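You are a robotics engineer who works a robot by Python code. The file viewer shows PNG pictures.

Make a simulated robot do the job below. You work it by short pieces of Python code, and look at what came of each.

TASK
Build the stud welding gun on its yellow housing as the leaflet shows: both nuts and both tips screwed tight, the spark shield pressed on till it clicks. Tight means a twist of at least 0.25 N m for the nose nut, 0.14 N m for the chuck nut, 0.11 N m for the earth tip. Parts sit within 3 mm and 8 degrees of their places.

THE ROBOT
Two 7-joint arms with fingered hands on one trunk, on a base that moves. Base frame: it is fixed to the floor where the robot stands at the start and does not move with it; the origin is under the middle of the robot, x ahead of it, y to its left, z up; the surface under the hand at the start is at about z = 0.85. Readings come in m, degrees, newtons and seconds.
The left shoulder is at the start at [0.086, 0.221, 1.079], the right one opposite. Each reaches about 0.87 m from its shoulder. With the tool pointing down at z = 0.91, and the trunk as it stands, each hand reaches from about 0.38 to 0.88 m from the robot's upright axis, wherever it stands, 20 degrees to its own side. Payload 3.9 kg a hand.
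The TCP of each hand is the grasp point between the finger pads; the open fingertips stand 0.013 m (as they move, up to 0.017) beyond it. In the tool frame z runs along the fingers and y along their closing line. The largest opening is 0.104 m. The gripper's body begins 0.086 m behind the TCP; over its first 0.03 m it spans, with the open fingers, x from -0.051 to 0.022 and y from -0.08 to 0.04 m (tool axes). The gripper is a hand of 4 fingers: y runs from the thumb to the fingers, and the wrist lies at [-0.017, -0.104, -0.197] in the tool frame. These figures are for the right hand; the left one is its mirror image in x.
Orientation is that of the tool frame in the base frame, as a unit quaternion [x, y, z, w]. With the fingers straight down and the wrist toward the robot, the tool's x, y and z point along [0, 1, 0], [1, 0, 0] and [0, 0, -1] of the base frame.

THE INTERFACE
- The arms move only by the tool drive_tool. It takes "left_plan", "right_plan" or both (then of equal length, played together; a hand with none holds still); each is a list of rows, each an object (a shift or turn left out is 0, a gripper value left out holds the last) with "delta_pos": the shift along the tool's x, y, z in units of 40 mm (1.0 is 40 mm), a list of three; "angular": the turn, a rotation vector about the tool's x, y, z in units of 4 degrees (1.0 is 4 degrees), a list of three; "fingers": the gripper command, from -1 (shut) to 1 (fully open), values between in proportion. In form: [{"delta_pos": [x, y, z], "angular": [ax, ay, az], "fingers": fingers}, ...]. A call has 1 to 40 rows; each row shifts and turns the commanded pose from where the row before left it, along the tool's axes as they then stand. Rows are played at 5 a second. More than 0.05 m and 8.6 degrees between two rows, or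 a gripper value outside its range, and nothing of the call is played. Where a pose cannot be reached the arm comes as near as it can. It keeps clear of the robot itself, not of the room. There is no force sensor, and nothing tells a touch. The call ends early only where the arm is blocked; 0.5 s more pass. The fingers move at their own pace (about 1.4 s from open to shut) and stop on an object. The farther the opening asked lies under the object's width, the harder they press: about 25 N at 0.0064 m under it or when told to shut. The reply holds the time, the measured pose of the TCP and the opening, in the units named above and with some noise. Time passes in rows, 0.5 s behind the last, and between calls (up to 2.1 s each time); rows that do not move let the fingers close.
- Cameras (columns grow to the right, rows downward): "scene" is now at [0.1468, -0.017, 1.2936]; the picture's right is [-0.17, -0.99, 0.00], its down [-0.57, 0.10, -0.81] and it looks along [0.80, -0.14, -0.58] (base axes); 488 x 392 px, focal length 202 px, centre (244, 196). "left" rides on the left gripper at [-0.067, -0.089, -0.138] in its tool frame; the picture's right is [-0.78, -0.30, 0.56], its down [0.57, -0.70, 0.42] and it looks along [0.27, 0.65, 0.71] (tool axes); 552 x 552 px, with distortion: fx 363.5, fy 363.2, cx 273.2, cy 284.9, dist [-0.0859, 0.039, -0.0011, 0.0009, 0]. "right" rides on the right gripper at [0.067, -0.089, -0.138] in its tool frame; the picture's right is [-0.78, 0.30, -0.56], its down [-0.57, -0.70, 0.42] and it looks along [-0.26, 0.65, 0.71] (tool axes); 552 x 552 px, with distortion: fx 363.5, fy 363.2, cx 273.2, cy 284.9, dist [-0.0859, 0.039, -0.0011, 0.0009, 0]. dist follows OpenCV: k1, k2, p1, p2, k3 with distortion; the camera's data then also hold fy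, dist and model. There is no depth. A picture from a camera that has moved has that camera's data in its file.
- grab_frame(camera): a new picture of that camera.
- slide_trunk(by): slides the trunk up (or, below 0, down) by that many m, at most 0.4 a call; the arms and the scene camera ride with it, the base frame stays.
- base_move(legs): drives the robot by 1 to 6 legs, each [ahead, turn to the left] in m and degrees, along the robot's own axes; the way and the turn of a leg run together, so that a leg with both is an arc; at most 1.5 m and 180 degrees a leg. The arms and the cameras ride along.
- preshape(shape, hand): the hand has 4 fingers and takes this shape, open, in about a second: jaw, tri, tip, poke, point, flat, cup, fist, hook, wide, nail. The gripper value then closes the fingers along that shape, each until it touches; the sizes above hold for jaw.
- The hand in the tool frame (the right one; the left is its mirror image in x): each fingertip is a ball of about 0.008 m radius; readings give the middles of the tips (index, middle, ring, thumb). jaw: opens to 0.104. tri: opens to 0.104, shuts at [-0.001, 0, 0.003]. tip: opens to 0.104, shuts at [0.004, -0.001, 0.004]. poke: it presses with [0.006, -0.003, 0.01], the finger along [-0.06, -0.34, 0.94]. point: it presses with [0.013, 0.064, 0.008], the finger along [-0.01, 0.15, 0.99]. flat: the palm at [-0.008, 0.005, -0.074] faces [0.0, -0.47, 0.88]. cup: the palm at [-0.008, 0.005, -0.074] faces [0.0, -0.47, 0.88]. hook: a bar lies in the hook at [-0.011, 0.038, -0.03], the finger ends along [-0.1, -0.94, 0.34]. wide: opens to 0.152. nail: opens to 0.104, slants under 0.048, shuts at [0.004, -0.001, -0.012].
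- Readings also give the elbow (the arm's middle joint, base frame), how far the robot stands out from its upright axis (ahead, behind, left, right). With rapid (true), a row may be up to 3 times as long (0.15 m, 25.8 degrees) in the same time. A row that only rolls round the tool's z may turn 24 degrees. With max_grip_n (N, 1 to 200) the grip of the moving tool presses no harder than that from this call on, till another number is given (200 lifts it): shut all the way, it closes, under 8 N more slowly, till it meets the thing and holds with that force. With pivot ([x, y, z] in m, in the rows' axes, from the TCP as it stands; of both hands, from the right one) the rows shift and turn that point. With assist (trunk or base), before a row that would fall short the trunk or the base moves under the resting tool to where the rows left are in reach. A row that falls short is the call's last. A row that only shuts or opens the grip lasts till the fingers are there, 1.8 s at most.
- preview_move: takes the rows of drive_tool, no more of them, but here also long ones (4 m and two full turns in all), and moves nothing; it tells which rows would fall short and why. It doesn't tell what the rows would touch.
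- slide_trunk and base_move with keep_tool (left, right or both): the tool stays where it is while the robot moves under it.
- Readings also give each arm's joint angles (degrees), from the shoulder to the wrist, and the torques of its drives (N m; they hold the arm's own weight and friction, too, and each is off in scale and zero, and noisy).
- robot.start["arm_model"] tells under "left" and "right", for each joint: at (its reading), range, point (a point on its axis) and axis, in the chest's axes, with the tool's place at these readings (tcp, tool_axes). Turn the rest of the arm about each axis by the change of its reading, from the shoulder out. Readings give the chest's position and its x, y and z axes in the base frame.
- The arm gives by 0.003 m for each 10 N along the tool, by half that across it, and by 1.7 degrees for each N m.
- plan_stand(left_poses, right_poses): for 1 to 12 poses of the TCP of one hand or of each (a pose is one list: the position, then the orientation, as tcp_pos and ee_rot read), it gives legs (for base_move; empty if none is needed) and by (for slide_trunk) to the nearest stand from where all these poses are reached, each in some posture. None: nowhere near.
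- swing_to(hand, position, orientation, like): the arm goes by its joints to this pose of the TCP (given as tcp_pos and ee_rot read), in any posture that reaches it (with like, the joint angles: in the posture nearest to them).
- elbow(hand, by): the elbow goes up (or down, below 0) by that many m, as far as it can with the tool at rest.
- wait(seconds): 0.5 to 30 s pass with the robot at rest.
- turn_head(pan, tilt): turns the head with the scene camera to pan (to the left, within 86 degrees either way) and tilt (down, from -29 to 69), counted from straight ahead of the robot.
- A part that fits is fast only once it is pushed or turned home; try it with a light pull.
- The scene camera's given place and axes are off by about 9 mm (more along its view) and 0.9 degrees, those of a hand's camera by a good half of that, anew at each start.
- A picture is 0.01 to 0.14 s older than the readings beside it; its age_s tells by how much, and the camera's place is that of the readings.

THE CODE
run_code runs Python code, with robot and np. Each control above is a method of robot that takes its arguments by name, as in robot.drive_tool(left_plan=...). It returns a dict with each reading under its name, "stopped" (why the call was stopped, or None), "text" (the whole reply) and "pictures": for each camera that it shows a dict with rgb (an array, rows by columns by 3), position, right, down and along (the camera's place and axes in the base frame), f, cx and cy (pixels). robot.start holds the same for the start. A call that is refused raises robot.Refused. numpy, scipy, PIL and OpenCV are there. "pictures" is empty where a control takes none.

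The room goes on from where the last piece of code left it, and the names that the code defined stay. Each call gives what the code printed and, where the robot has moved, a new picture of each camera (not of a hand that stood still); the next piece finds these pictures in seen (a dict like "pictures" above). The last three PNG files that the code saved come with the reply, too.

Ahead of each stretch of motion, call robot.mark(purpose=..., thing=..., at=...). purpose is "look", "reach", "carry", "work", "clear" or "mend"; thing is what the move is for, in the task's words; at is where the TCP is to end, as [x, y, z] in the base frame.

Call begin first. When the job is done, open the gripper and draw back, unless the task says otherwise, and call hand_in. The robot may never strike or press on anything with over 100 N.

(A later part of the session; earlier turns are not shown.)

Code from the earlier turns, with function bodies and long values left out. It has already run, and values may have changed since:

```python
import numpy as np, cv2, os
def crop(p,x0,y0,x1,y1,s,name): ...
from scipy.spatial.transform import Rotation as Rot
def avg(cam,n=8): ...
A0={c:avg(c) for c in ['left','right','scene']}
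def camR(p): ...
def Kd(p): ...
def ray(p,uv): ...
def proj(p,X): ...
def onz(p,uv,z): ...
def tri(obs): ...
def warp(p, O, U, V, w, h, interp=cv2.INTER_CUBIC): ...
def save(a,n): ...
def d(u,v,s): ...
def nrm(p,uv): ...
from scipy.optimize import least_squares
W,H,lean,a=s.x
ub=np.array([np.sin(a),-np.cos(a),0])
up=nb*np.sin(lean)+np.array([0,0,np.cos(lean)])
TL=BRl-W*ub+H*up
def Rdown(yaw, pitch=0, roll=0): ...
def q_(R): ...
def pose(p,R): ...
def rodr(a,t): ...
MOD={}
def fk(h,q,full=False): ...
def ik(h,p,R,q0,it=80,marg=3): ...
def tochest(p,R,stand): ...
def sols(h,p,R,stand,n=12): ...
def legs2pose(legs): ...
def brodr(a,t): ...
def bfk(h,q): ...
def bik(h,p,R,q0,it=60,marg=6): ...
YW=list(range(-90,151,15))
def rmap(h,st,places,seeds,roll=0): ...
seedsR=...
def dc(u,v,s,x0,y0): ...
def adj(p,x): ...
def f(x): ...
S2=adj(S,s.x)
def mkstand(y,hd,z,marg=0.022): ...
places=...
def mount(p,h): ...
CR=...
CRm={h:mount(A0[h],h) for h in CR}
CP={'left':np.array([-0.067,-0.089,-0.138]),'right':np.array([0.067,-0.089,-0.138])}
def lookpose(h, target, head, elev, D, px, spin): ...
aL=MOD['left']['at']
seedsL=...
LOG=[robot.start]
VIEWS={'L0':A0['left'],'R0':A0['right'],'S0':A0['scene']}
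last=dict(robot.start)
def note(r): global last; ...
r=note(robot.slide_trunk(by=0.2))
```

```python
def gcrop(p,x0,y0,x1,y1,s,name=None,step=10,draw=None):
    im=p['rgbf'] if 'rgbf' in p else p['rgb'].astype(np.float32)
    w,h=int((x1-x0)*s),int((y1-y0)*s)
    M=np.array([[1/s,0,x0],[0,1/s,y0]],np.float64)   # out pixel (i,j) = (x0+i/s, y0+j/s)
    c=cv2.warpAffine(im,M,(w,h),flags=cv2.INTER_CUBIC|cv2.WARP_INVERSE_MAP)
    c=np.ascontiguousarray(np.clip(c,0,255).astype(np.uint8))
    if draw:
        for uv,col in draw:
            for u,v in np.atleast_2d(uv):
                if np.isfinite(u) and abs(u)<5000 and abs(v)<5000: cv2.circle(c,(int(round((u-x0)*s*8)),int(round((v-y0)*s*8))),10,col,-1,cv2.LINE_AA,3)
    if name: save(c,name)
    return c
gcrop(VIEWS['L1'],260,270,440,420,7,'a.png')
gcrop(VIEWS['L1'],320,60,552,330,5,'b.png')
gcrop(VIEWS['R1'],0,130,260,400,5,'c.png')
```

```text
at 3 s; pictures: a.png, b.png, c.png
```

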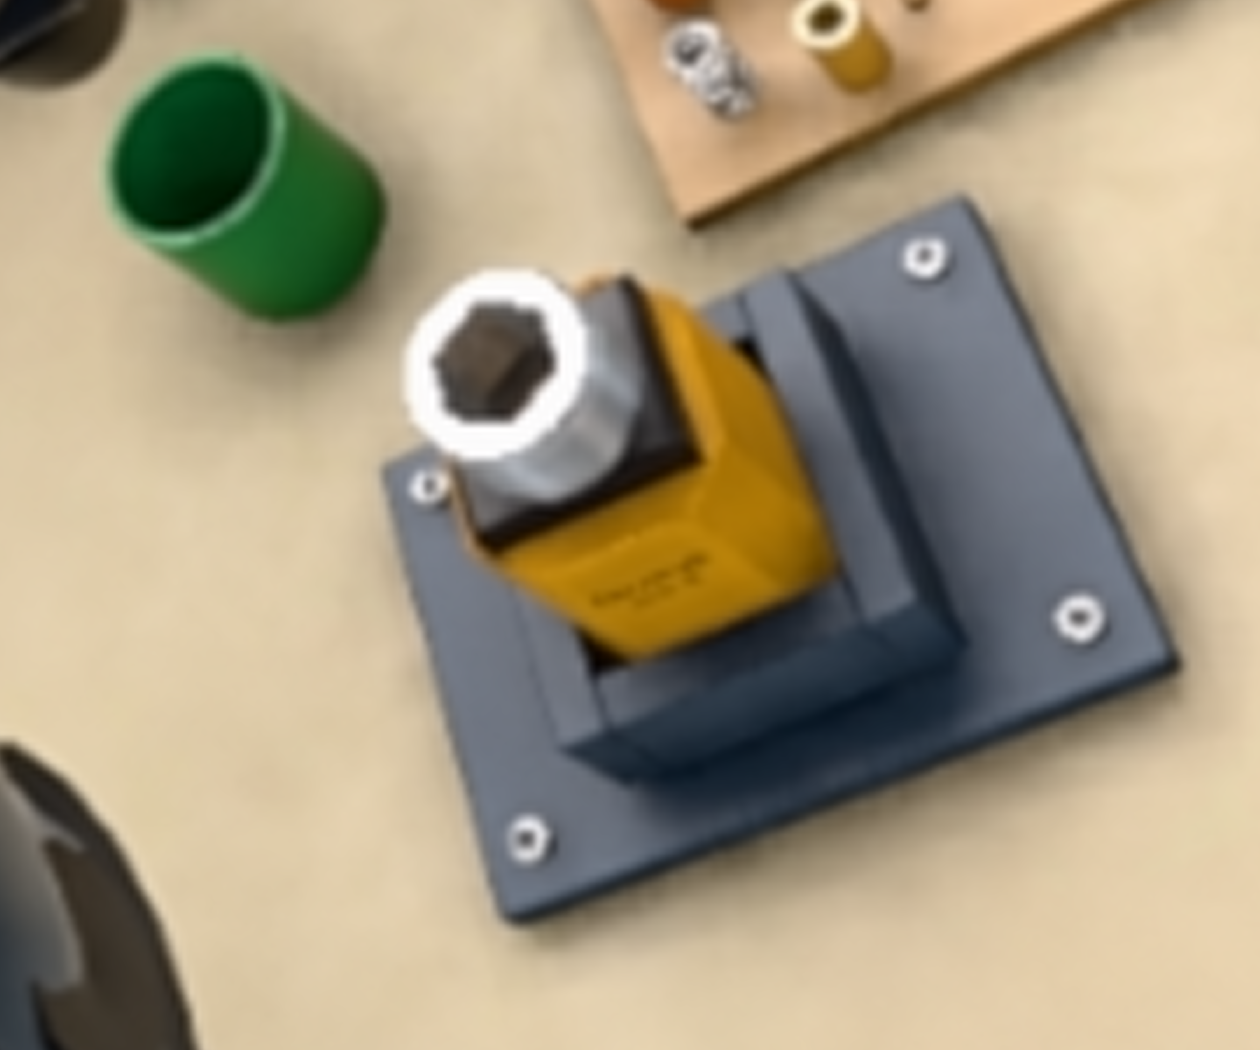

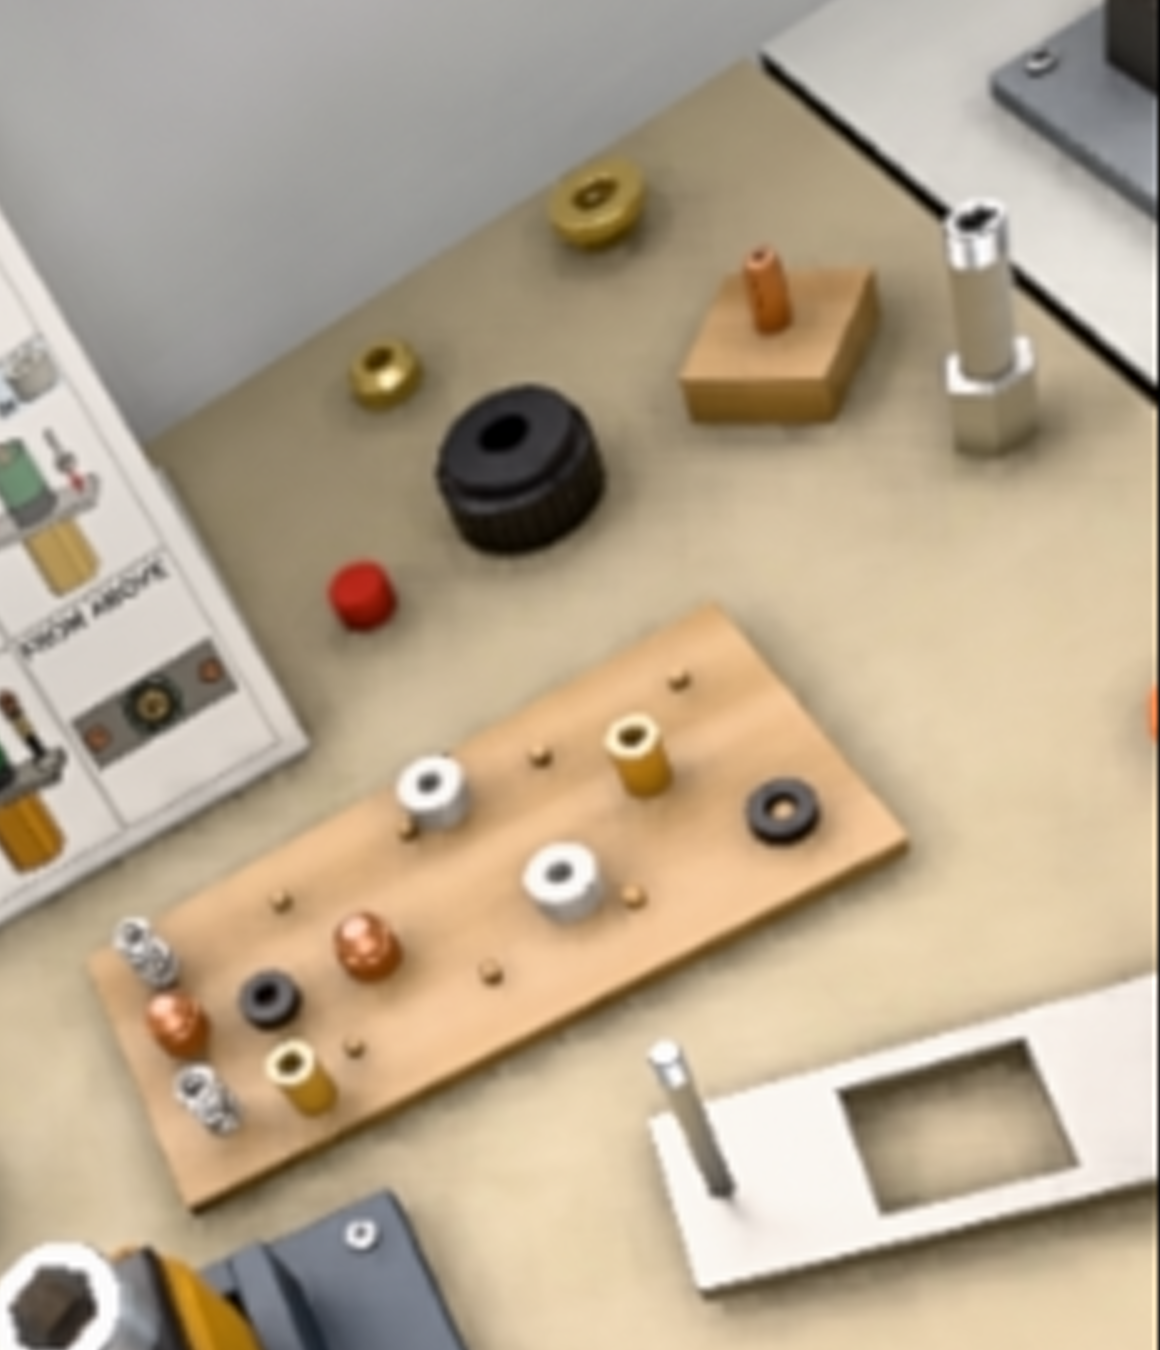

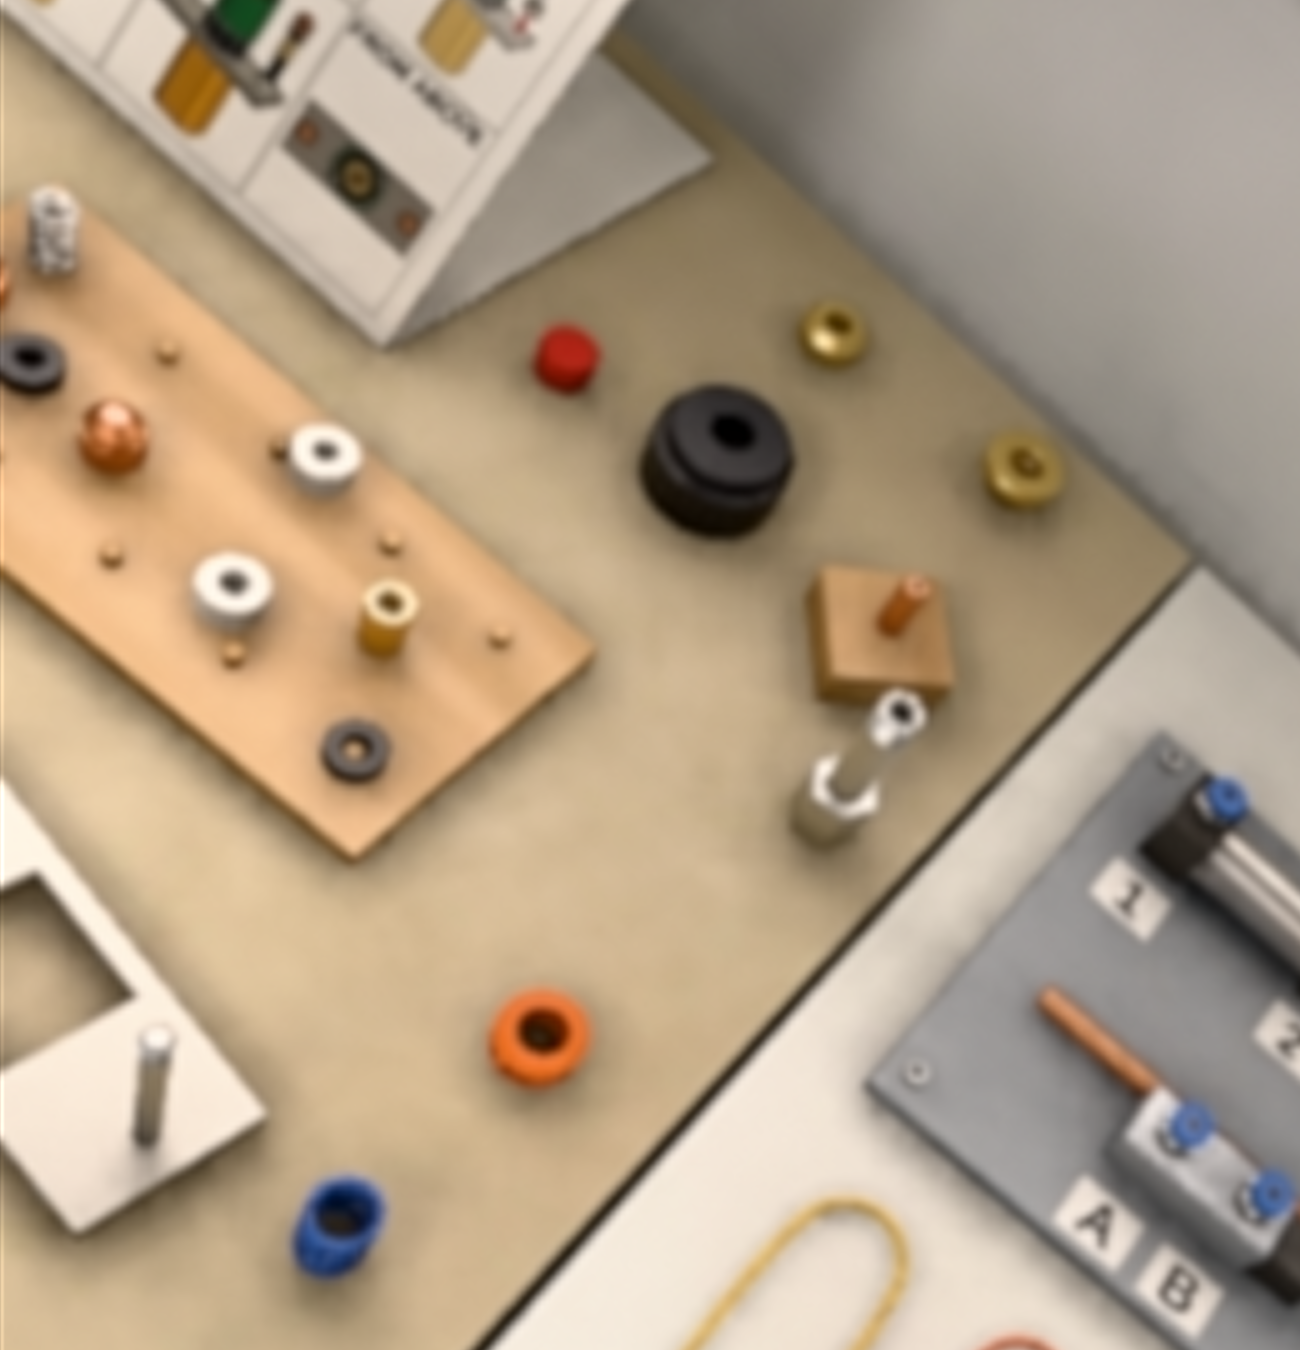

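```python
OBS={}
def ob(view,s,x0,y0,**k):
    for n,(u,v) in k.items(): OBS.setdefault(n,{})[view]=np.array([x0+u/s,y0+v/s])
def ob_old(view,s,x0,y0,**k):
    for n,(u,v) in k.items(): OBS.setdefault(n,{})[view]=dc(u,v,s,x0,y0)
ob_old('L0',2.5,0,0,leafBR=(843,338),boardFR=(1211,336),boardBR=(1088,217),boardFL=(754,608),red=(877,249),nnut=(961,134),w1=(906,340),w2=(983,375),sl1=(1029,287),sl2=(809,504),ring1=(1126,321),cnut=(897,120),bush=(1025,10),
  sFR=(909,767),sBR=(849,610),sFL=(658,886),postL=(1022,427),pFL=(1068,627),pBL=(1035,522),hBL=(1159,488),hBR=(1288,442),hFR=(1326,517),hFL=(1190,563),peg1=(1063,261),peg2=(976,317),peg3=(1030,389),peg4=(939,445),peg5=(817,422),peg6=(853,499),leafTL=(82,322))
ob_old('R0',2.5,0,0,leafBR=(243,298),boardFR=(229,594),boardBR=(378,487),red=(355,319),nnut=(459,362),w1=(210,346),w2=(152,415),sl1=(254,433),ring1=(231,524),cnut=(513,321),bush=(625,408),
  postR=(105,660),pBR=(174,750),pFR=(45,824),hBR=(19,585),hFR=(85,668),piston=(585,513),orange=(354,710),peg1=(320,471),peg2=(251,409),peg3=(151,461),peg4=(71,396),peg5=(107,281),pn1=(586,752),pn2=(717,581),chuck=(575,456),tabBR=(711,483),leafB2=(435,229))
ob('L1',7,260,270,sFR=(1079,617),sBR=(925,257),sFL=(528,838),sBL=(429,485),nose=(496,362),sl2=(826,16),boardFL=(690,220))
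ob('L1',5,320,60,leafBR=(310,745),boardFR=(908,843),boardBR=(715,602),red=(363,596),nnut=(504,433),w1=(429,783),w2=(559,873),sl1=(632,737),ring1=(783,808),cnut=(380,358),bush=(595,195),postL=(664,1052),pFL=(702,1290),pBL=(648,1120),
  hBL=(835,1088),hBR=(1026,1038),hFR=(1079,1165),hFL=(880,1217),piston=(977,217),peg1=(680,680),peg2=(540,756),peg3=(633,896),peg4=(490,972),peg5=(281,901),peg6=(354,1048),chuck=(760,255),tabBR=(752,57),pn2=(1040,62))
ob('R1',5,0,130,leafBR=(384,347),boardFR=(353,857),boardBR=(596,652),red=(566,358),nnut=(733,430),w1=(325,451),w2=(233,582),sl1=(390,602),ring1=(355,748),cnut=(838,323),bush=(1027,464),postR=(155,1041),pBR=(267,1112),pFR=(78,1232),
  hBR=(38,871),hFR=(137,995),piston=(900,711),orange=(543,1031),peg1=(499,638),peg2=(390,543),peg3=(233,654),peg4=(111,556),peg5=(167,353),pn1=(916,1071),pn2=(1173,757),chuck=(917,588),tabBR=(1195,556),leafB2=(714,158))
ob_old('R0',3,130,0,mull=(988,182)); ob('R1',1,0,0,mull=(363,152))
def camof(v): return {'L':'left','R':'right','S':'scene'}[v[0]]
HE={c:np.zeros(6) for c in ['left','right','scene']}; VD={}; LM={}
def cam(v):
    p=VIEWS[v]; return adj(adj(p,VD.get(v,np.zeros(6))),HE[camof(v)])
def BA(verbose=True,sp=0.001,sr=0.0015,spx=0.4):
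    global HE
    names=[n for n in OBS if len(OBS[n])>=2]; views=sorted({v for n in names for v in OBS[n]})
    for n in names:
        if n not in LM: LM[n]=tri([(cam(v),uv) for v,uv in OBS[n].items()])[0]
    cs=['left','right','scene']
    x0=np.r_[np.concatenate([HE[c] for c in cs]),np.concatenate([VD.get(v,np.zeros(6)) for v in views]),np.concatenate([LM[n] for n in names])]
    idx={v:[i for i,n in enumerate(names) if v in OBS[n]] for v in views}
    U={v:np.array([OBS[names[i]][v] for i in idx[v]]) for v in views}
    nv=len(views)
    def res(x,detail=False):
        X=x[18+6*nv:].reshape(-1,3); out=[]; det={}
        for k,v in enumerate(views):
            ci=cs.index(camof(v)); p=adj(adj(VIEWS[v],x[18+6*k:24+6*k]),x[6*ci:6*ci+6])
            e=proj(p,X[idx[v]])-U[v]; det[v]=e
            en=e/spx; nn=np.linalg.norm(en,axis=1,keepdims=True); en=en*np.sqrt(2*(np.sqrt(1+nn**2/4)-1)*4)/np.maximum(nn,1e-9)
            out.append(en.ravel())
        if detail: return det
        out.append(x[:18]/np.r_[[.004]*3,[.006]*3,[.004]*3,[.006]*3,[.008]*3,[.011]*3])
        out.append((x[18:18+6*nv].reshape(-1,6)/np.r_[[sp]*3,[sr]*3]).ravel())
        return np.concatenate(out)
    s=least_squares(res,x0,x_scale=1e-3,max_nfev=25); x=s.x
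    C=np.linalg.pinv(s.jac.T@s.jac); sd=np.sqrt(np.diag(C))
    for i,c in enumerate(cs): HE[c]=x[6*i:6*i+6]
    for k,v in enumerate(views): VD[v]=x[18+6*k:24+6*k]
    for i,n in enumerate(names): LM[n]=x[18+6*nv+3*i:21+6*nv+3*i]
    det=res(x,True)
    for i,c in enumerate(cs): print(c,np.round(HE[c][:3]*1e3,1),np.round(np.degrees(HE[c][3:]),2),'sd',np.round(sd[6*i:6*i+3]*1e3,1),np.round(np.degrees(sd[6*i+3:6*i+6]),2))
    for v in views:
        e=np.linalg.norm(det[v],axis=1)
        print(v,'rms %.2f'%np.sqrt((e**2).mean()),np.round(VD[v][:3]*1e3,1),np.round(np.degrees(VD[v][3:]),2),[(names[i],np.round(ee,1).tolist()) for i,ee in zip(idx[v],det[v]) if np.linalg.norm(ee)>1.0])
    if verbose:
        for i,n in enumerate(names): print('  ',n,np.round(LM[n],4),np.round(sd[18+6*nv+3*i:21+6*nv+3*i]*1e3,1))
BA()
```

```text
left [ 2.3 -2.2  4.7] [ 0.07  0.12 -0.4 ] sd [3.1 3.1 3.1] [0.25 0.23 0.23]
right [-0.5  0.1 -5.6] [-0.14 -0.67  0.38] sd [3.2 3.1 3. ] [0.24 0.23 0.23]
scene [-0. -0.  0.] [0. 0. 0.] sd [8. 8. 8.] [0.63 0.63 0.63]
L0 rms 3.27 [-0.2 -1.3  0.1] [ 0.03 -0.04  0.03] [('hBR', [-8.7, -15.1]), ('hFR', [-1.6, -0.8])]
L1 rms 1.59 [0.3 1.1 0.2] [-0.03  0.04 -0.06] [('hBR', [-5.2, 0.0]), ('hFR', [-2.0, -7.0])]
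R0 rms 4.33 [-0.6  0.5  0.2] [-0.02 -0.02 -0.  ] [('hBR', [-1.8, 5.8]), ('hFR', [-7.0, 21.2]), ('peg4', [0.4, -1.1]), ('tabBR', [1.1, -0.9])]
R1 rms 3.59 [ 0.6 -0.5 -0.5] [ 0.01 -0.02  0.02] [('hBR', [-1.5, 12.5]), ('hFR', [-5.4, 13.4]), ('tabBR', [-0.4, 1.4])]
   leafBR [0.9082 0.0519 0.8479] [4.6 3.9 4.8]
   boardFR [ 0.7311 -0.064   0.8486] [3.8 3.6 4.4]
   boardBR [ 0.8498 -0.0813  0.8492] [4.2 3.8 4.6]
   boardFL [0.7662 0.1792 0.8487] [4.7 3.9 5.3]
   red [9.523e-01 8.000e-04 8.515e-01] [4.7 4.  4.8]
   nnut [ 0.9507 -0.0702  0.8774] [4.7 3.9 4.7]
   w1 [0.8448 0.0321 0.8656] [4.2 3.7 4.5]
   w2 [0.7813 0.0202 0.8679] [3.9 3.6 4.3]
   sl1 [ 0.8027 -0.0226  0.877 ] [4.  3.6 4.3]
   sl2 [0.7752 0.124  0.8757] [4.6 3.7 4.9]
   ring1 [ 0.7592 -0.0431  0.8602] [3.8 3.6 4.3]
   cnut [ 1.0524 -0.0704  0.8558] [5.4 4.2 5.1]
   bush [ 1.0533 -0.1723  0.8554] [5.5 4.3 5.3]
   sFR [0.6275 0.1519 0.8578] [4.1 3.6 5.5]
   sBR [0.7168 0.1372 0.8591] [4.4 3.7 5.2]
   sFL [0.6481 0.2807 0.8574] [4.2 4.1 5.3]
   postL [0.6698 0.0444 0.938 ] [3.8 3.4 4.2]
   pFL [0.6462 0.066  0.8496] [4.1 3.5 5.5]
   pBL [0.6985 0.0476 0.8544] [4.2 3.6 5.2]
   hBL [0.6752 0.0019 0.8537] [4.1 3.6 5.1]
   hBR [ 0.6366 -0.0233  0.9099] [3.5 3.4 4.2]
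   hFR [ 0.6424 -0.0446  0.8173] [3.7 3.6 4.8]
   hFL [0.6337 0.0171 0.8581] [4.  3.5 5.3]
   peg1 [ 0.8285 -0.0531  0.8539] [4.1 3.7 4.5]
   peg2 [ 0.8348 -0.0034  0.8553] [4.1 3.7 4.5]
   peg3 [0.765  0.007  0.8571] [3.9 3.6 4.4]
   peg4 [0.7702 0.0558 0.8581] [3.9 3.6 4.4]
   peg5 [0.8458 0.0952 0.8581] [4.3 3.8 4.6]
   peg6 [0.7766 0.1049 0.8588] [4.6 3.7 5.1]
   postR [ 0.6179 -0.0731  0.9484] [3.7 3.4 5.3]
   pBR [ 0.6434 -0.0952  0.8527] [4.3 3.6 7.4]
   pFR [ 0.59   -0.074   0.8426] [4.1 3.7 8.8]
   piston [ 0.8498 -0.1854  0.9297] [4.3 3.8 4.4]
   orange [ 0.71   -0.1485  0.8561] [4.6 3.6 6.6]
   pn1 [ 0.7697 -0.2655  0.8574] [4.9 4.  6.3]
   pn2 [ 0.97   -0.2981  0.8468] [5.4 4.5 5.5]
   chuck [ 0.9289 -0.164   0.8928] [4.7 4.  4.8]
   tabBR [ 1.0894 -0.2655  0.83  ] [6.4 4.8 6.1]
   leafB2 [1.1111 0.0237 0.8356] [7.5 4.7 6.8]
   mull [ 1.1198 -0.3236  1.1909] [6.2 4.6 4.2]
at 3 s; pictures: none, as the robot has not moved
```

```python
for v in ['R0','R1']:
    OBS['hBL'][v]=OBS['hBR'][v]; OBS['hBR'][v]=OBS['hFR'].pop(v)
for n in ['hBL','hBR','hFR']: LM.pop(n)
BA()
for v,uv in [('R0',d(22,1231,2.5)),('R1',[12,492]),('L0',d(1379,880,2.5)),('L0',d(240,1268,2.5))]:
    print(v,[np.round(onz(cam(v),np.array(uv,float),z),3) for z in (0.84,)])
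```

```text
left [ 2.4 -3.6 -1.4] [-0.06  0.07 -0.38] sd [3.1 3.1 3. ] [0.25 0.23 0.23]
right [-4.2 -1.3 -0.8] [-0.23 -0.27  0.36] sd [3.2 3.  3. ] [0.24 0.23 0.23]
scene [-0. -0. -0.] [ 0. -0. -0.] sd [8. 8. 8.] [0.63 0.63 0.63]
L0 rms 0.29 [-0.  -0.5  0.3] [0.01 0.   0.  ] []
L1 rms 0.26 [ 0.2  0.3 -0.4] [-0.02  0.   -0.03] []
R0 rms 0.46 [-0.2  0.2  0.3] [-0.02  0.03 -0.02] [('tabBR', [1.3, -1.0])]
R1 rms 0.32 [-0.  -0.3 -0.3] [ 0.   -0.05  0.04] [('tabBR', [-0.3, 1.2])]
   leafBR [0.9126 0.0495 0.8444] [4.5 3.9 4.8]
   boardFR [ 0.7316 -0.0669  0.849 ] [3.8 3.6 4.3]
   boardBR [ 0.8504 -0.0841  0.8496] [4.2 3.8 4.6]
   boardFL [0.7672 0.1789 0.8471] [4.7 3.8 5.3]
   red [ 0.9554 -0.0019  0.8495] [4.7 4.  4.8]
   nnut [ 0.9517 -0.073   0.8774] [4.6 3.9 4.7]
   w1 [0.848  0.0295 0.8631] [4.1 3.7 4.5]
   w2 [0.7839 0.0174 0.8658] [3.9 3.6 4.3]
   sl1 [ 0.8042 -0.0255  0.8764] [3.9 3.6 4.3]
   sl2 [0.7761 0.1228 0.8747] [4.6 3.7 4.9]
   ring1 [ 0.7602 -0.046   0.86  ] [3.8 3.6 4.3]
   cnut [ 1.0546 -0.0732  0.855 ] [5.3 4.2 5.1]
   bush [ 1.0532 -0.1747  0.8563] [5.4 4.3 5.2]
   sFR [0.627  0.151  0.8557] [4.1 3.6 5.5]
   sBR [0.7172 0.1362 0.8576] [4.4 3.7 5.2]
   sFL [0.6474 0.2818 0.8561] [4.2 4.1 5.3]
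   postL [0.6693 0.042  0.9383] [3.8 3.4 4.2]
   pFL [0.6458 0.0638 0.8478] [4.1 3.5 5.4]
   pBL [0.6986 0.0454 0.8531] [4.2 3.6 5.1]
   hBL [ 6.736e-01 -7.000e-04  8.536e-01] [3.6 3.5 4.2]
   hBR [ 0.6557 -0.0463  0.8548] [3.5 3.5 4.2]
   hFR [ 0.6177 -0.0325  0.8542] [3.8 3.6 5.1]
   hFL [0.6328 0.0142 0.8569] [3.9 3.5 5.3]
   peg1 [ 0.8296 -0.056   0.8537] [4.1 3.7 4.5]
   peg2 [ 0.8371 -0.0062  0.8537] [4.1 3.7 4.5]
   peg3 [0.7673 0.0041 0.8552] [3.9 3.6 4.4]
   peg4 [0.7738 0.0534 0.8543] [3.9 3.6 4.4]
   peg5 [0.8509 0.0934 0.8535] [4.2 3.8 4.6]
   peg6 [0.7776 0.1035 0.8576] [4.6 3.7 5.1]
   postR [ 0.621  -0.0743  0.9471] [3.7 3.4 5.2]
   pBR [ 0.6462 -0.097   0.8532] [4.2 3.6 7.2]
   pFR [ 0.5934 -0.076   0.8433] [4.  3.7 8.5]
   piston [ 0.8465 -0.1864  0.9343] [4.2 3.8 4.3]
   orange [ 0.7121 -0.1498  0.8567] [4.5 3.6 6.4]
   pn1 [ 0.7709 -0.266   0.8586] [4.8 4.  6.2]
   pn2 [ 0.9661 -0.2983  0.8521] [5.2 4.5 5.4]
   chuck [ 0.927  -0.1659  0.8955] [4.6 3.9 4.7]
   tabBR [ 1.0882 -0.2674  0.8326] [6.3 4.7 6.1]
   leafB2 [1.1114 0.0194 0.8353] [7.4 4.7 6.7]
   mull [ 1.1174 -0.3231  1.1901] [6.1 4.5 4.2]
R0 [array([ 0.469, -0.163,  0.84 ])]
R1 [array([ 0.47 , -0.165,  0.84 ])]
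L0 [array([0.502, 0.04 , 0.84 ])]
L0 [array([0.596, 0.625, 0.84 ])]
at 3 s; pictures: none, as the robot has not moved
```

```python
E0=np.array([0.469,-0.163]); a=np.radians(-9.15); nE=np.array([np.cos(a),np.sin(a)]); n3=np.r_[nE,0]; dE=E0@nE
def simlegs(legs):
    x=y=h=0; mn=9
    for L_,t in legs:
        for i in range(50):
            h2=h+np.radians(t)/100; x+=L_/50*np.cos(h2); y+=L_/50*np.sin(h2); h+=np.radians(t)/50
            for sx in (-1,1):
                for sy in (-1,1):
                    c=np.array([x,y])+0.235*np.array([sx*np.cos(h)-sy*np.sin(h),sx*np.sin(h)+sy*np.cos(h)])
                    mn=min(mn,dE-c@nE)
    return np.round([x,y,np.degrees(h),dE-np.array([x,y])@nE,mn],3)
for legs in [[[0.205,58]],[[0.0,-25],[0.185,83]],[[0.04,-32],[0.142,90]],[[0.03,-25],[0.153,83]],[[0.03,-25],[0.15,81]],[[0.03,-22],[0.152,77]]]: print(legs,simlegs(legs))
places=[('house',[.675,.21,1.0]),('housetop',[.685,.275,1.1]),('rpost',[.665,.147,1.08]),('bush',[1.053,-.175,.85]),('cnut',[1.055,-.073,.85]),('red',[.955,0,.85]),('blue',[.62,-.135,.87]),('plate',[.645,-.016,.85]),('orange',[.712,-.15,.85]),('piston',[.846,-.186,.92]),('board',[.86,.15,.86]),('green',[.84,.27,.89])]
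for z in [1.2,1.3,1.4]:
    st=(0.165,0.038,57,z); print(st); rmap('right',st,places,seedsR)
```

```text
[[0.205, 58]] [1.72e-01 9.50e-02 5.80e+01 3.35e-01 2.50e-02]
[[0.0, -25], [0.185, 83]] [1.62e-01 4.80e-02 5.80e+01 3.36e-01 2.20e-02]
[[0.04, -32], [0.142, 90]] [1.63e-01 1.80e-02 5.80e+01 3.31e-01 1.30e-02]
[[0.03, -25], [0.153, 83]] [1.63e-01 3.30e-02 5.80e+01 3.33e-01 1.70e-02]
[[0.03, -25], [0.15, 81]] [1.62e-01 3.00e-02 5.60e+01 3.34e-01 1.60e-02]
[[0.03, -22], [0.152, 77]] [1.64e-01 3.40e-02 5.50e+01 3.32e-01 1.40e-02]
(0.165, 0.038, 57, 1.2)
   right house   ######|#|####.|.|...#
   right housetop ######|#|####.|.|...#
   right rpost   ...###|#|###..|.|...#
   right bush    ..####|.|.....|.|....
   right cnut    ..####|#|.....|.|....
   right red     ######|#|#....|.|....
   right blue    #.....|.|.....|.|...#
   right plate   ####..|.|.....|.|...#
   right orange  ######|.|.....|.|...#
   right piston  ######|#|.....|.|...#
   right board   ######|#|##...|.|...#
   right green   ######|#|###..|.|...#
(0.165, 0.038, 57, 1.3)
   right house   ######|#|####.|.|...#
   right housetop ######|#|####.|.|...#
   right rpost   ######|#|..#..|.|...#
   right bush    ...##.|.|.....|.|....
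   right cnut    ...###|.|.....|.|....
   right red     ######|#|#....|.|....
   right blue    ####..|.|.....|.|...#
   right plate   #####.|.|#....|.|...#
   right orange  ######|#|.....|.|...#
   right piston  ######|#|.....|.|...#
   right board   ######|#|###..|.|...#
   right green   ######|#|###..|.|...#
(0.165, 0.038, 57, 1.4)
   right house   ######|#|#####|.|...#
   right housetop ######|#|####.|.|...#
   right rpost   ######|#|####.|.|...#
   right bush    ......|.|.....|.|....
   right cnut    ......|.|.....|.|....
   right red     ..####|#|.....|.|....
   right blue    ####..|.|.....|.|...#
   right plate   #####.|.|.##..|.|...#
   right orange  ####..|#|#....|.|...#
   right piston  ######|#|.....|.|....
   right board   ######|#|##...|.|....
   right green   ..####|#|###..|.|....
at 3 s; pictures: none, as the robot has not moved
```

```python
def emu(p,R,st):
    pc,Rc=tochest(p,R,st); return pose(pc+[0,0,1.272],Rc)
for z in [1.272,1.34]:
  st=(0.163,0.033,58,z)
  for nm,p in places:
    s=''
    for y in [-60,-45,-30,-20,-10,0,20,40,60]:
        r=robot.plan_stand(right_poses=[emu(p,Rdown(y),st)])
        s+=('#' if (r.get('legs')==[] and abs(r['by'])<1e-6) else ('t' if r.get('legs')==[] else '.'))
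    print(z,nm.ljust(9),s)
```

```text
1.272 house     #########
1.272 housetop  #########
1.272 rpost     #########
1.272 bush      .........
1.272 cnut      .........
1.272 red       .tt###tt.
1.272 blue      ###ttt###
1.272 plate     #########
1.272 orange    #########
1.272 piston    ########t
1.272 board     #########
1.272 green     .t#######
1.34 house     #########
1.34 housetop  #########
1.34 rpost     #########
1.34 bush      .........
1.34 cnut      .........
1.34 red       tttttttt.
1.34 blue      #####tt##
1.34 plate     #########
1.34 orange    #########
1.34 piston    ########t
1.34 board     tt######t
1.34 green     ..tt#####
at 3 s; pictures: scene
```

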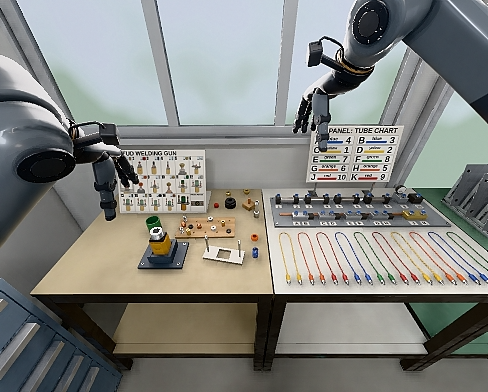

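```python
def meas(h,r=None):
    r=r or last
    return np.array(r[h+'_tcp_pos']),Rot.from_quat(r[h+'_ee_rot']).as_matrix()
def rv(R): return Rot.from_matrix(R).as_rotvec()
def rm(v): return Rot.from_rotvec(v).as_matrix()
def torows(p0,R0,poses,fing=None):
    rows=[]
    for i,(p,R) in enumerate(poses):
        row={'delta_pos':[float(v) for v in R0.T@(p-p0)/0.04],'angular':[float(v) for v in np.degrees(rv(R0.T@R))/4]}
        if fing is not None and fing[i] is not None: row['fingers']=float(fing[i])
        rows.append(row); p0,R0=p,R
    return rows
def line(p0,R0,p1,R1,n):
    w=rv(R0.T@R1); return [(p0+(p1-p0)*t,R0@rm(w*t)) for t in np.arange(1,n+1)/n]
p0,R0=meas('right')
for z in [1.272,1.2,1.14]:
  st=(0.163,0.033,58,z)
  for nm,p in places[3:5]:
    for y in [-40,-25,-10]:
        e=emu(p,Rdown(y),st); 
        r=robot.preview_move(right_plan=torows(p0,R0,line(p0,R0,np.array(e[:3]),Rot.from_quat(e[3:]).as_matrix(),20)))
        print(z,nm,y,r['text'].replace('\n',' | ')[:400])
```

```text
1.272 bush -40 every row is in reach | right fingertips at the last pose, as now bent (base frame): [[0.3, -0.924, 0.847], [0.277, -0.922, 0.846], [0.253, -0.919, 0.85], [0.305, -0.805, 0.849]]
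1.272 bush -25 every row is in reach | right fingertips at the last pose, as now bent (base frame): [[0.315, -0.921, 0.847], [0.293, -0.925, 0.846], [0.269, -0.928, 0.85], [0.289, -0.804, 0.849]]
1.272 bush -10 right hand would fall short: row 20 (row 20: joint 7 at its end (1 is at the shoulder); short by 0.009 m and 1.0 degrees; another posture of the arm reaches the last pose; with assist the robot looks for a place from which the rows are in reach) | right fingertips at the last pose, as now bent (base frame): [[0.329, -0.915, 0.848], [0.309, -0.924, 0.847], [0.286, -0.933, 0.851], [0.274, -0.809, 0.
1.272 cnut -40 every row is in reach | right fingertips at the last pose, as now bent (base frame): [[0.388, -0.872, 0.848], [0.365, -0.869, 0.847], [0.341, -0.866, 0.85], [0.392, -0.752, 0.85]]
1.272 cnut -25 every row is in reach | right fingertips at the last pose, as now bent (base frame): [[0.403, -0.868, 0.848], [0.38, -0.872, 0.846], [0.356, -0.875, 0.85], [0.376, -0.752, 0.849]]
1.272 cnut -10 every row is in reach | right fingertips at the last pose, as now bent (base frame): [[0.417, -0.862, 0.848], [0.396, -0.872, 0.847], [0.374, -0.881, 0.851], [0.361, -0.756, 0.85]]
1.2 bush -40 every row is in reach | right fingertips at the last pose, as now bent (base frame): [[0.3, -0.924, 0.919], [0.277, -0.922, 0.918], [0.253, -0.919, 0.922], [0.304, -0.805, 0.921]]
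1.2 bush -25 every row is in reach | right fingertips at the last pose, as now bent (base frame): [[0.315, -0.921, 0.919], [0.293, -0.925, 0.918], [0.269, -0.928, 0.922], [0.289, -0.804, 0.921]]
1.2 bush -10 every row is in reach | right fingertips at the last pose, as now bent (base frame): [[0.329, -0.914, 0.92], [0.308, -0.924, 0.919], [0.286, -0.933, 0.923], [0.273, -0.809, 0.922]]
1.2 cnut -40 every row is in reach | right fingertips at the last pose, as now bent (base frame): [[0.387, -0.872, 0.92], [0.365, -0.869, 0.919], [0.341, -0.866, 0.922], [0.392, -0.752, 0.922]]
1.2 cnut -25 every row is in reach | right fingertips at the last pose, as now bent (base frame): [[0.403, -0.868, 0.92], [0.38, -0.872, 0.918], [0.356, -0.875, 0.922], [0.376, -0.752, 0.921]]
1.2 cnut -10 every row is in reach | right fingertips at the last pose, as now bent (base frame): [[0.417, -0.862, 0.92], [0.396, -0.872, 0.919], [0.373, -0.881, 0.923], [0.361, -0.756, 0.922]]
1.14 bush -40 every row is in reach | right fingertips at the last pose, as now bent (base frame): [[0.3, -0.924, 0.979], [0.277, -0.922, 0.978], [0.253, -0.919, 0.982], [0.304, -0.805, 0.981]]
1.14 bush -25 every row is in reach | right fingertips at the last pose, as now bent (base frame): [[0.315, -0.921, 0.979], [0.292, -0.925, 0.978], [0.268, -0.928, 0.982], [0.288, -0.804, 0.981]]
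1.14 bush -10 every row is in reach | right fingertips at the last pose, as now bent (base frame): [[0.329, -0.914, 0.98], [0.308, -0.924, 0.979], [0.286, -0.933, 0.983], [0.273, -0.809, 0.982]]
1.14 cnut -40 every row is in reach | right fingertips at the last pose, as now bent (base frame): [[0.387, -0.872, 0.98], [0.364, -0.869, 0.979], [0.341, -0.866, 0.982], [0.392, -0.752, 0.982]]
1.14 cnut -25 every row is in reach | right fingertips at the last pose, as now bent (base frame): [[0.402, -0.868, 0.98], [0.38, -0.872, 0.978], [0.356, -0.875, 0.982], [0.376, -0.752, 0.981]]
1.14 cnut -10 every row is in reach | right fingertips at the last pose, as now bent (base frame): [[0.417, -0.862, 0.98], [0.396, -0.872, 0.979], [0.373, -0.881, 0.983], [0.361, -0.756, 0.982]]
at 3 s; pictures: scene
```

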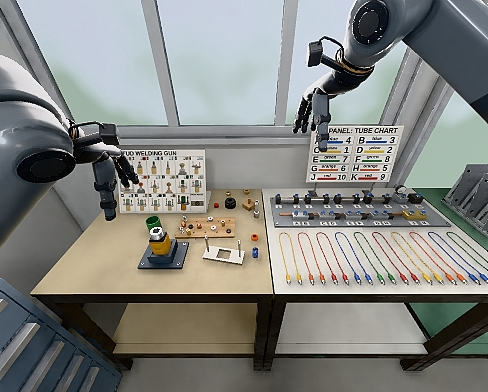

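```python
for z in [0.7,0.8,0.9,1.0]: print(z,np.round(onz(cam('L1'),np.array([147,517.]),z),3))
zc=min(np.arange(0.5,1.2,.01),key=lambda z:abs(onz(cam('L1'),np.array([147,517.]),z)[1]-0.62)); print('cabinet top',zc)
if zc<1.15:
    robot.mark(purpose='reach',thing='red bumper',at=[0.66,0.39,1.33])
    r=note(robot.base_move(legs=[[0.03,-25],[0.153,83]])); print(r['text'])
    r=note(robot.turn_head(pan=-52,tilt=42))
    for c,n in [('left','L2'),('right','R2'),('scene','S2')]: VIEWS[n]=avg(c,6)
```

```text
0.7 [0.669 0.915 0.7  ]
0.8 [0.634 0.799 0.8  ]
0.9 [0.598 0.683 0.9  ]
1.0 [0.563 0.567 1.   ]
cabinet top 0.9500000000000004
time: 8.6
left_tcp_pos: [0.274, 0.5652, 1.2542]
left_ee_rot: [0.271, 0.963, 0.0, 0.001]
left_opening: 0.1035
left_shape: jaw
left_fingertips: [[-0.0117, 0.059, 0.003], [0.0106, 0.06, 0.004], [0.0351, 0.0603, 0.0002], [-0.0003, -0.0601, 0.0012]]
left_joint angles: [50.2, 52.3, -14.4, 130.7, 58.0, -115.3, 56.4]
left_joint torques: [12.76, 6.12, 5.75, 1.46, -1.02, 0.51, -0.11]
left_elbow: [-0.0372, 0.4944, 1.1977]
right_tcp_pos: [0.653, 0.3909, 1.3333]
right_ee_rot: [0.272, 0.962, 0.0, -0.001]
right_opening: 0.1034
right_shape: jaw
right_fingertips: [[0.0116, 0.0588, 0.0028], [-0.0103, 0.0612, 0.0037], [-0.0345, 0.0602, -0.0003], [0.0003, -0.0601, 0.0009]]
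right_joint angles: [78.3, 77.8, -35.7, 92.9, -99.0, 94.0, -148.5]
right_joint torques: [14.35, 5.08, 8.08, -1.84, 0.35, -0.59, 0.06]
right_elbow: [0.6776, 0.0083, 1.3471]
trunk travel left (down, up): [-0.723, 0.217]
robot x, y, heading: [0.1594, 0.032, 58.4]
stands out: [0.638, 0.243, 0.49, 0.525]
chest position: [0.1629, 0.0333, 1.271]
chest axes: [[0.5226, 0.8526, -0.0005], [-0.8526, 0.5226, -0.0003], [0.0, 0.0006, 1.0]]
head pan, tilt: [-9.9, 35.7]
at 10 s; pictures: scene, right, left
```

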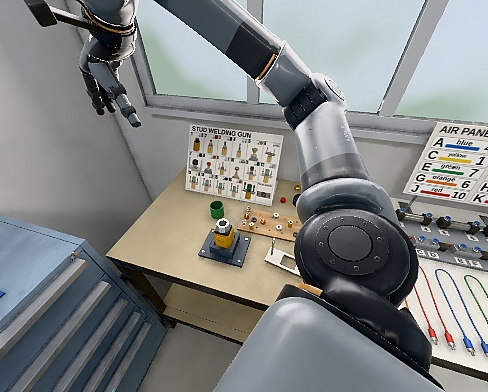

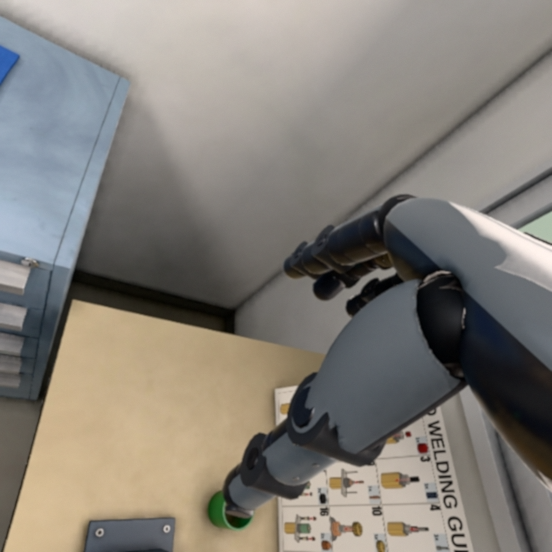

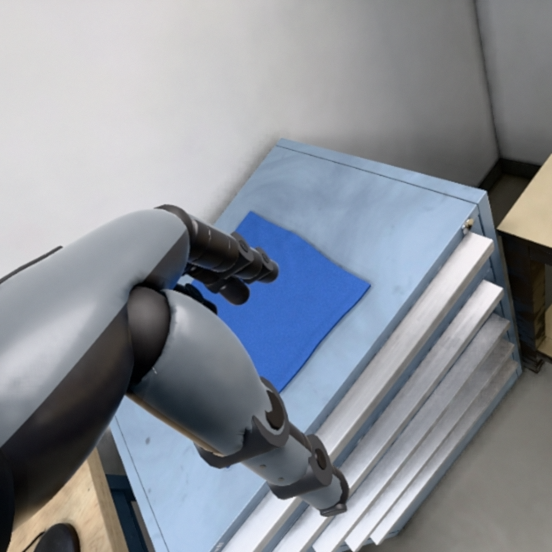

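```python
robot.mark(purpose='reach',thing='red bumper',at=[0.955,0.0,0.86])
r=note(robot.preshape(shape='tri',hand='right')); print(r['text'])
TLn=LM['leafTL'] if 'leafTL' in LM else TL
k=W/1400
save(warp(cam('S2'),TL+[-.005,0,0.0],ub*k,-up*k,1400,int(H/k)),'c.png')
```

```text
time: 11.0
left_tcp_pos: [0.2741, 0.5647, 1.2546]
left_ee_rot: [0.271, 0.963, 0.0, 0.001]
left_opening: 0.1035
left_shape: jaw
left_fingertips: [[-0.0117, 0.059, 0.003], [0.0106, 0.06, 0.004], [0.0351, 0.0603, 0.0002], [-0.0003, -0.0601, 0.0012]]
left_joint angles: [50.2, 52.3, -14.4, 130.7, 58.0, -115.3, 56.4]
left_joint torques: [13.04, 5.63, 5.54, 1.25, -0.97, 0.45, -0.13]
left_elbow: [-0.0372, 0.4944, 1.1977]
right_tcp_pos: [0.6522, 0.3905, 1.3331]
right_ee_rot: [0.272, 0.962, 0.0, -0.001]
right_opening: 0.1035
right_shape: tri
right_fingertips: [[0.0116, 0.0588, 0.0028], [-0.0103, 0.0612, 0.0037], [-0.0306, -0.0071, -0.0478], [0.0003, -0.0601, 0.0009]]
right_joint angles: [78.3, 77.8, -35.7, 92.9, -99.0, 94.0, -148.5]
right_joint torques: [14.06, 5.41, 7.77, -1.95, 0.35, -0.65, 0.07]
right_elbow: [0.6785, 0.0103, 1.3475]
trunk travel left (down, up): [-0.723, 0.217]
robot x, y, heading: [0.1594, 0.032, 58.4]
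stands out: [0.638, 0.243, 0.49, 0.525]
chest position: [0.1626, 0.0332, 1.2711]
chest axes: [[0.5226, 0.8526, -0.0001], [-0.8526, 0.5226, 0.0], [0.0001, 0.0001, 1.0]]
head pan, tilt: [-52.0, 42.1]
at 11 s; pictures: scene, c.png
```

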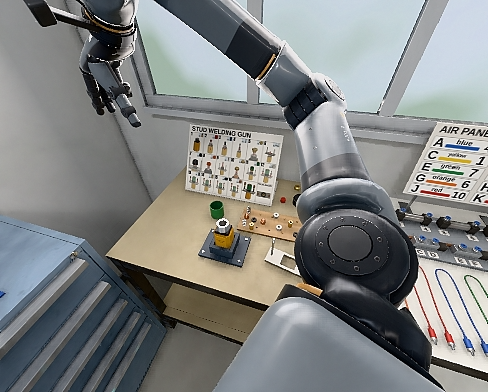

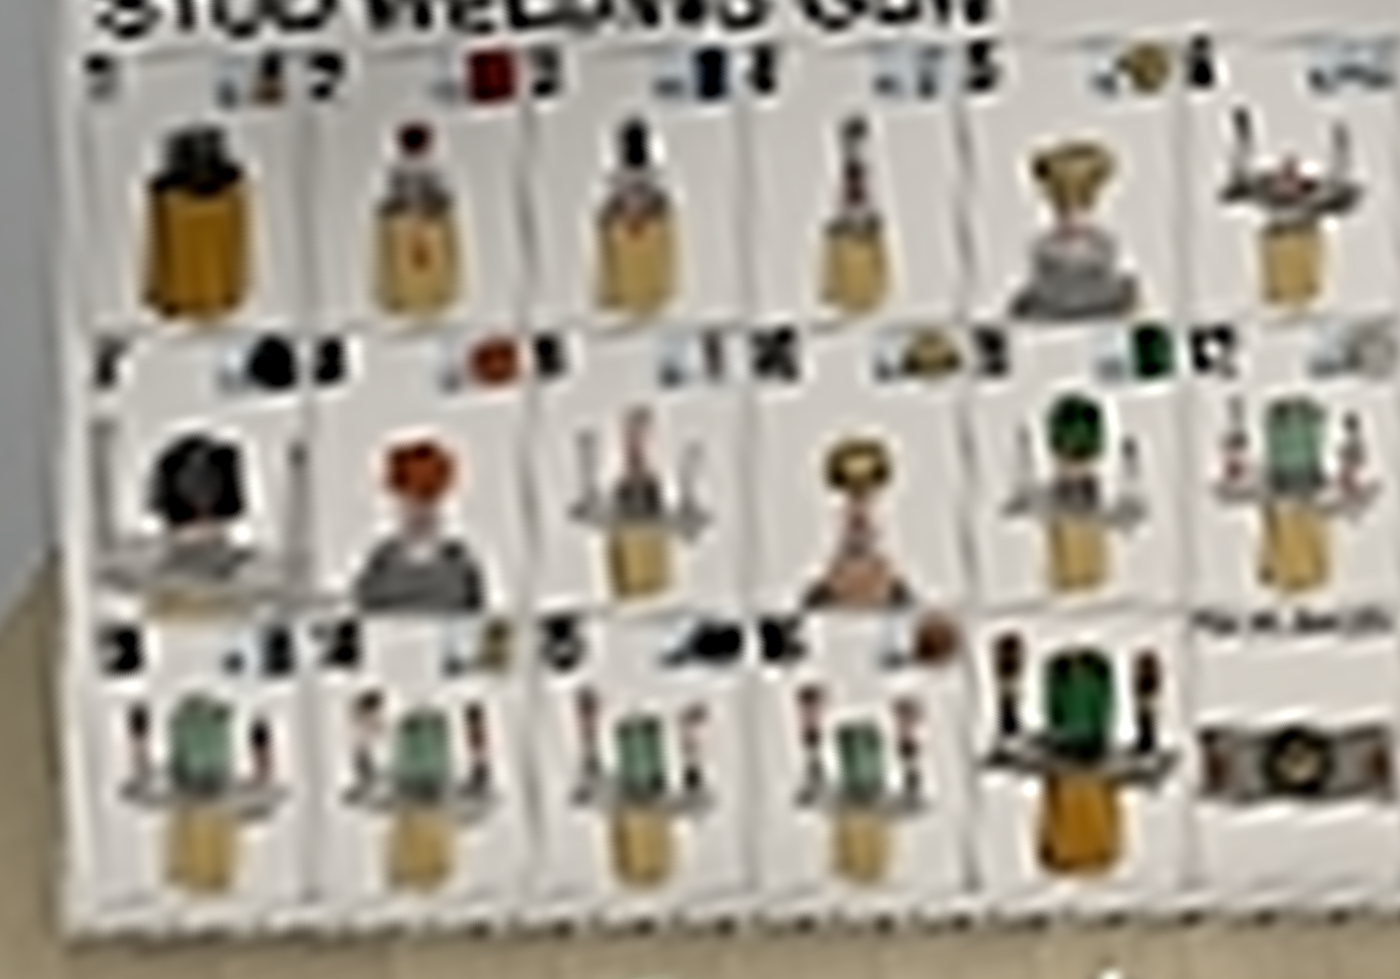

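```python
ST=(0.1627,0.0332,58.48,1.271)
C0=(LM['sFL']+LM['sBR'])/2
v=ray(cam('L1'),OBS['nose']['L1']); o=cam('L1')['position']; t=((C0-o)[:2]@v[:2])/(v[:2]@v[:2]); NOSE=o+t*v; print('nose',NOSE,C0)
uE=np.array([-nE[1],nE[0],0])  # along the bench to the left
AX=np.r_[NOSE[:2],0]
key=[AX+uE*s+[0,0,z] for s in (-.075,0,.075) for z in (0.965,1.12)]
handL=np.array([[x,y,z] for x in (-.025,.05) for y,z in [(-.02,.012),(.02,.012),(.05,-.04),(-.05,-.04),(.045,-.09),(-.06,-.09)]]+[[-.067+a,-.089+b,-.138+c] for a in(-.025,.025) for b in (-.025,.025) for c in (-.025,.025)])
mask=np.zeros((552,552),np.uint8); cv2.fillPoly(mask,[np.array([[0,265],[165,195],[215,215],[290,290],[305,370],[290,400],[200,470],[120,400],[0,552]])],1)
dm=cv2.distanceTransform(1-mask,cv2.DIST_L2,3)
def vcam(h,p,R):
    q=dict(A0[h]); q['position']=p+R@CP[h]; q['right'],q['down'],q['along']=(R@CRm[h]).T; return q
best=[]
for head in [-25,-35,-45]:
 for D in [.23,.26]:
  for spin in range(-90,91,15):
   for px in [(u,v) for u in (330,370,410,440) for v in (130,170,210,260,310)]:
    p,R,c=lookpose('left',AX+[0,0,1.04],head,20,D,list(px),spin)
    uv=proj(vcam('left',p,R),key)
    if uv.min()<12 or uv.max()>540: continue
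    if dm[uv[:,1].astype(int),uv[:,0].astype(int)].min()<8: continue
    Hh=p+handL@R.T
    cl=9
    for s in (0,.066):
        rr=np.linalg.norm((Hh-AX-uE*s)[:,:2],axis=1); need=np.where(Hh[:,2]>1.1,.15,np.where(Hh[:,2]>.95,.07,.03))
        cl=min(cl,(rr-need).min())
    best.append((round(cl,3),head,D,spin,px,round(Hh[:,2].min(),3)))
best.sort(reverse=True)
for hd in [-25,-35,-45]:
    for D in [.23,.26]:
        for b in [b for b in best if b[1]==hd and b[2]==D][:3]:
            p,R,c=lookpose('left',AX+[0,0,1.04],b[1],20,b[2],list(b[4]),b[3]); pc,Rc=tochest(p,R,ST); q,ok=bik('left',np.tile(pc,(4,1)),np.tile(Rc,(4,1,1)),seedsL)
            print(b,np.round(p,3),ok[0],np.round(np.degrees(q[0])))
```

```text
nose [0.68227217 0.2089966  0.97843062] [0.6822725  0.20899573 0.85683366]
(np.float64(0.026), -25, 0.26, -75, (370, 210), np.float64(0.951)) [0.554 0.211 1.017] True [ 15.   9. -51. 112.  54. -52.  78.]
(np.float64(-0.048), -25, 0.26, 15, (410, 210), np.float64(1.001)) [0.609 0.329 1.033] True [ 46.  20. -58. 103.  51. -37.  17.]
(np.float64(-0.078), -25, 0.26, 0, (410, 310), np.float64(1.005)) [0.62  0.308 1.05 ] True [ 37.  16. -53. 102.  58. -29.  17.]
(np.float64(-0.095), -35, 0.23, 15, (370, 260), np.float64(0.996)) [0.656 0.297 1.032] True [ 54.   9. -52.  82.  90. -42. -22.]
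(np.float64(-0.099), -35, 0.23, 30, (370, 210), np.float64(1.009)) [0.659 0.315 1.032] True [ 60.  12. -58.  84.  83. -40. -23.]
(np.float64(-0.113), -35, 0.23, 0, (410, 310), np.float64(0.995)) [0.661 0.301 1.04 ] True [ 49.  10. -52.  84.  91. -32. -11.]
(np.float64(0.031), -35, 0.26, -90, (330, 170), np.float64(0.966)) [0.544 0.203 1.05 ] True [ 18.   5. -42. 106.  78. -64.  75.]
(np.float64(0.027), -35, 0.26, -90, (370, 210), np.float64(0.957)) [0.552 0.219 1.031] True [ 18.   7. -45. 108.  69. -61.  80.]
(np.float64(0.023), -35, 0.26, -75, (370, 210), np.float64(0.951)) [0.556 0.233 1.017] True [ 22.   7. -43. 103.  70. -62.  64.]
(np.float64(-0.008), -45, 0.23, -90, (370, 210), np.float64(0.947)) [0.576 0.221 1.021] True [ 28.   2. -42.  92.  80. -67.  69.]
(np.float64(-0.08), -45, 0.23, 0, (410, 210), np.float64(0.965)) [0.66  0.321 1.006] True [ 56.   3. -46.  68.  89. -53. -19.]
(np.float64(-0.081), -45, 0.23, 0, (410, 260), np.float64(0.979)) [0.669 0.311 1.022] True [ 55.   1. -44.  67.  95. -51. -25.]
(np.float64(0.02), -45, 0.26, -90, (370, 210), np.float64(0.957)) [0.556 0.241 1.031] True [ 27.   5. -39.  96.  82. -71.  70.]
(np.float64(0.02), -45, 0.26, -90, (330, 170), np.float64(0.966)) [0.545 0.227 1.05 ] True [ 27.   4. -37.  94.  90. -74.  67.]
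(np.float64(0.012), -45, 0.26, -75, (370, 210), np.float64(0.951)) [0.562 0.255 1.017] True [ 30.   4. -38.  90.  82. -72.  53.]
at 11 s; pictures: none, as the robot has not moved
```

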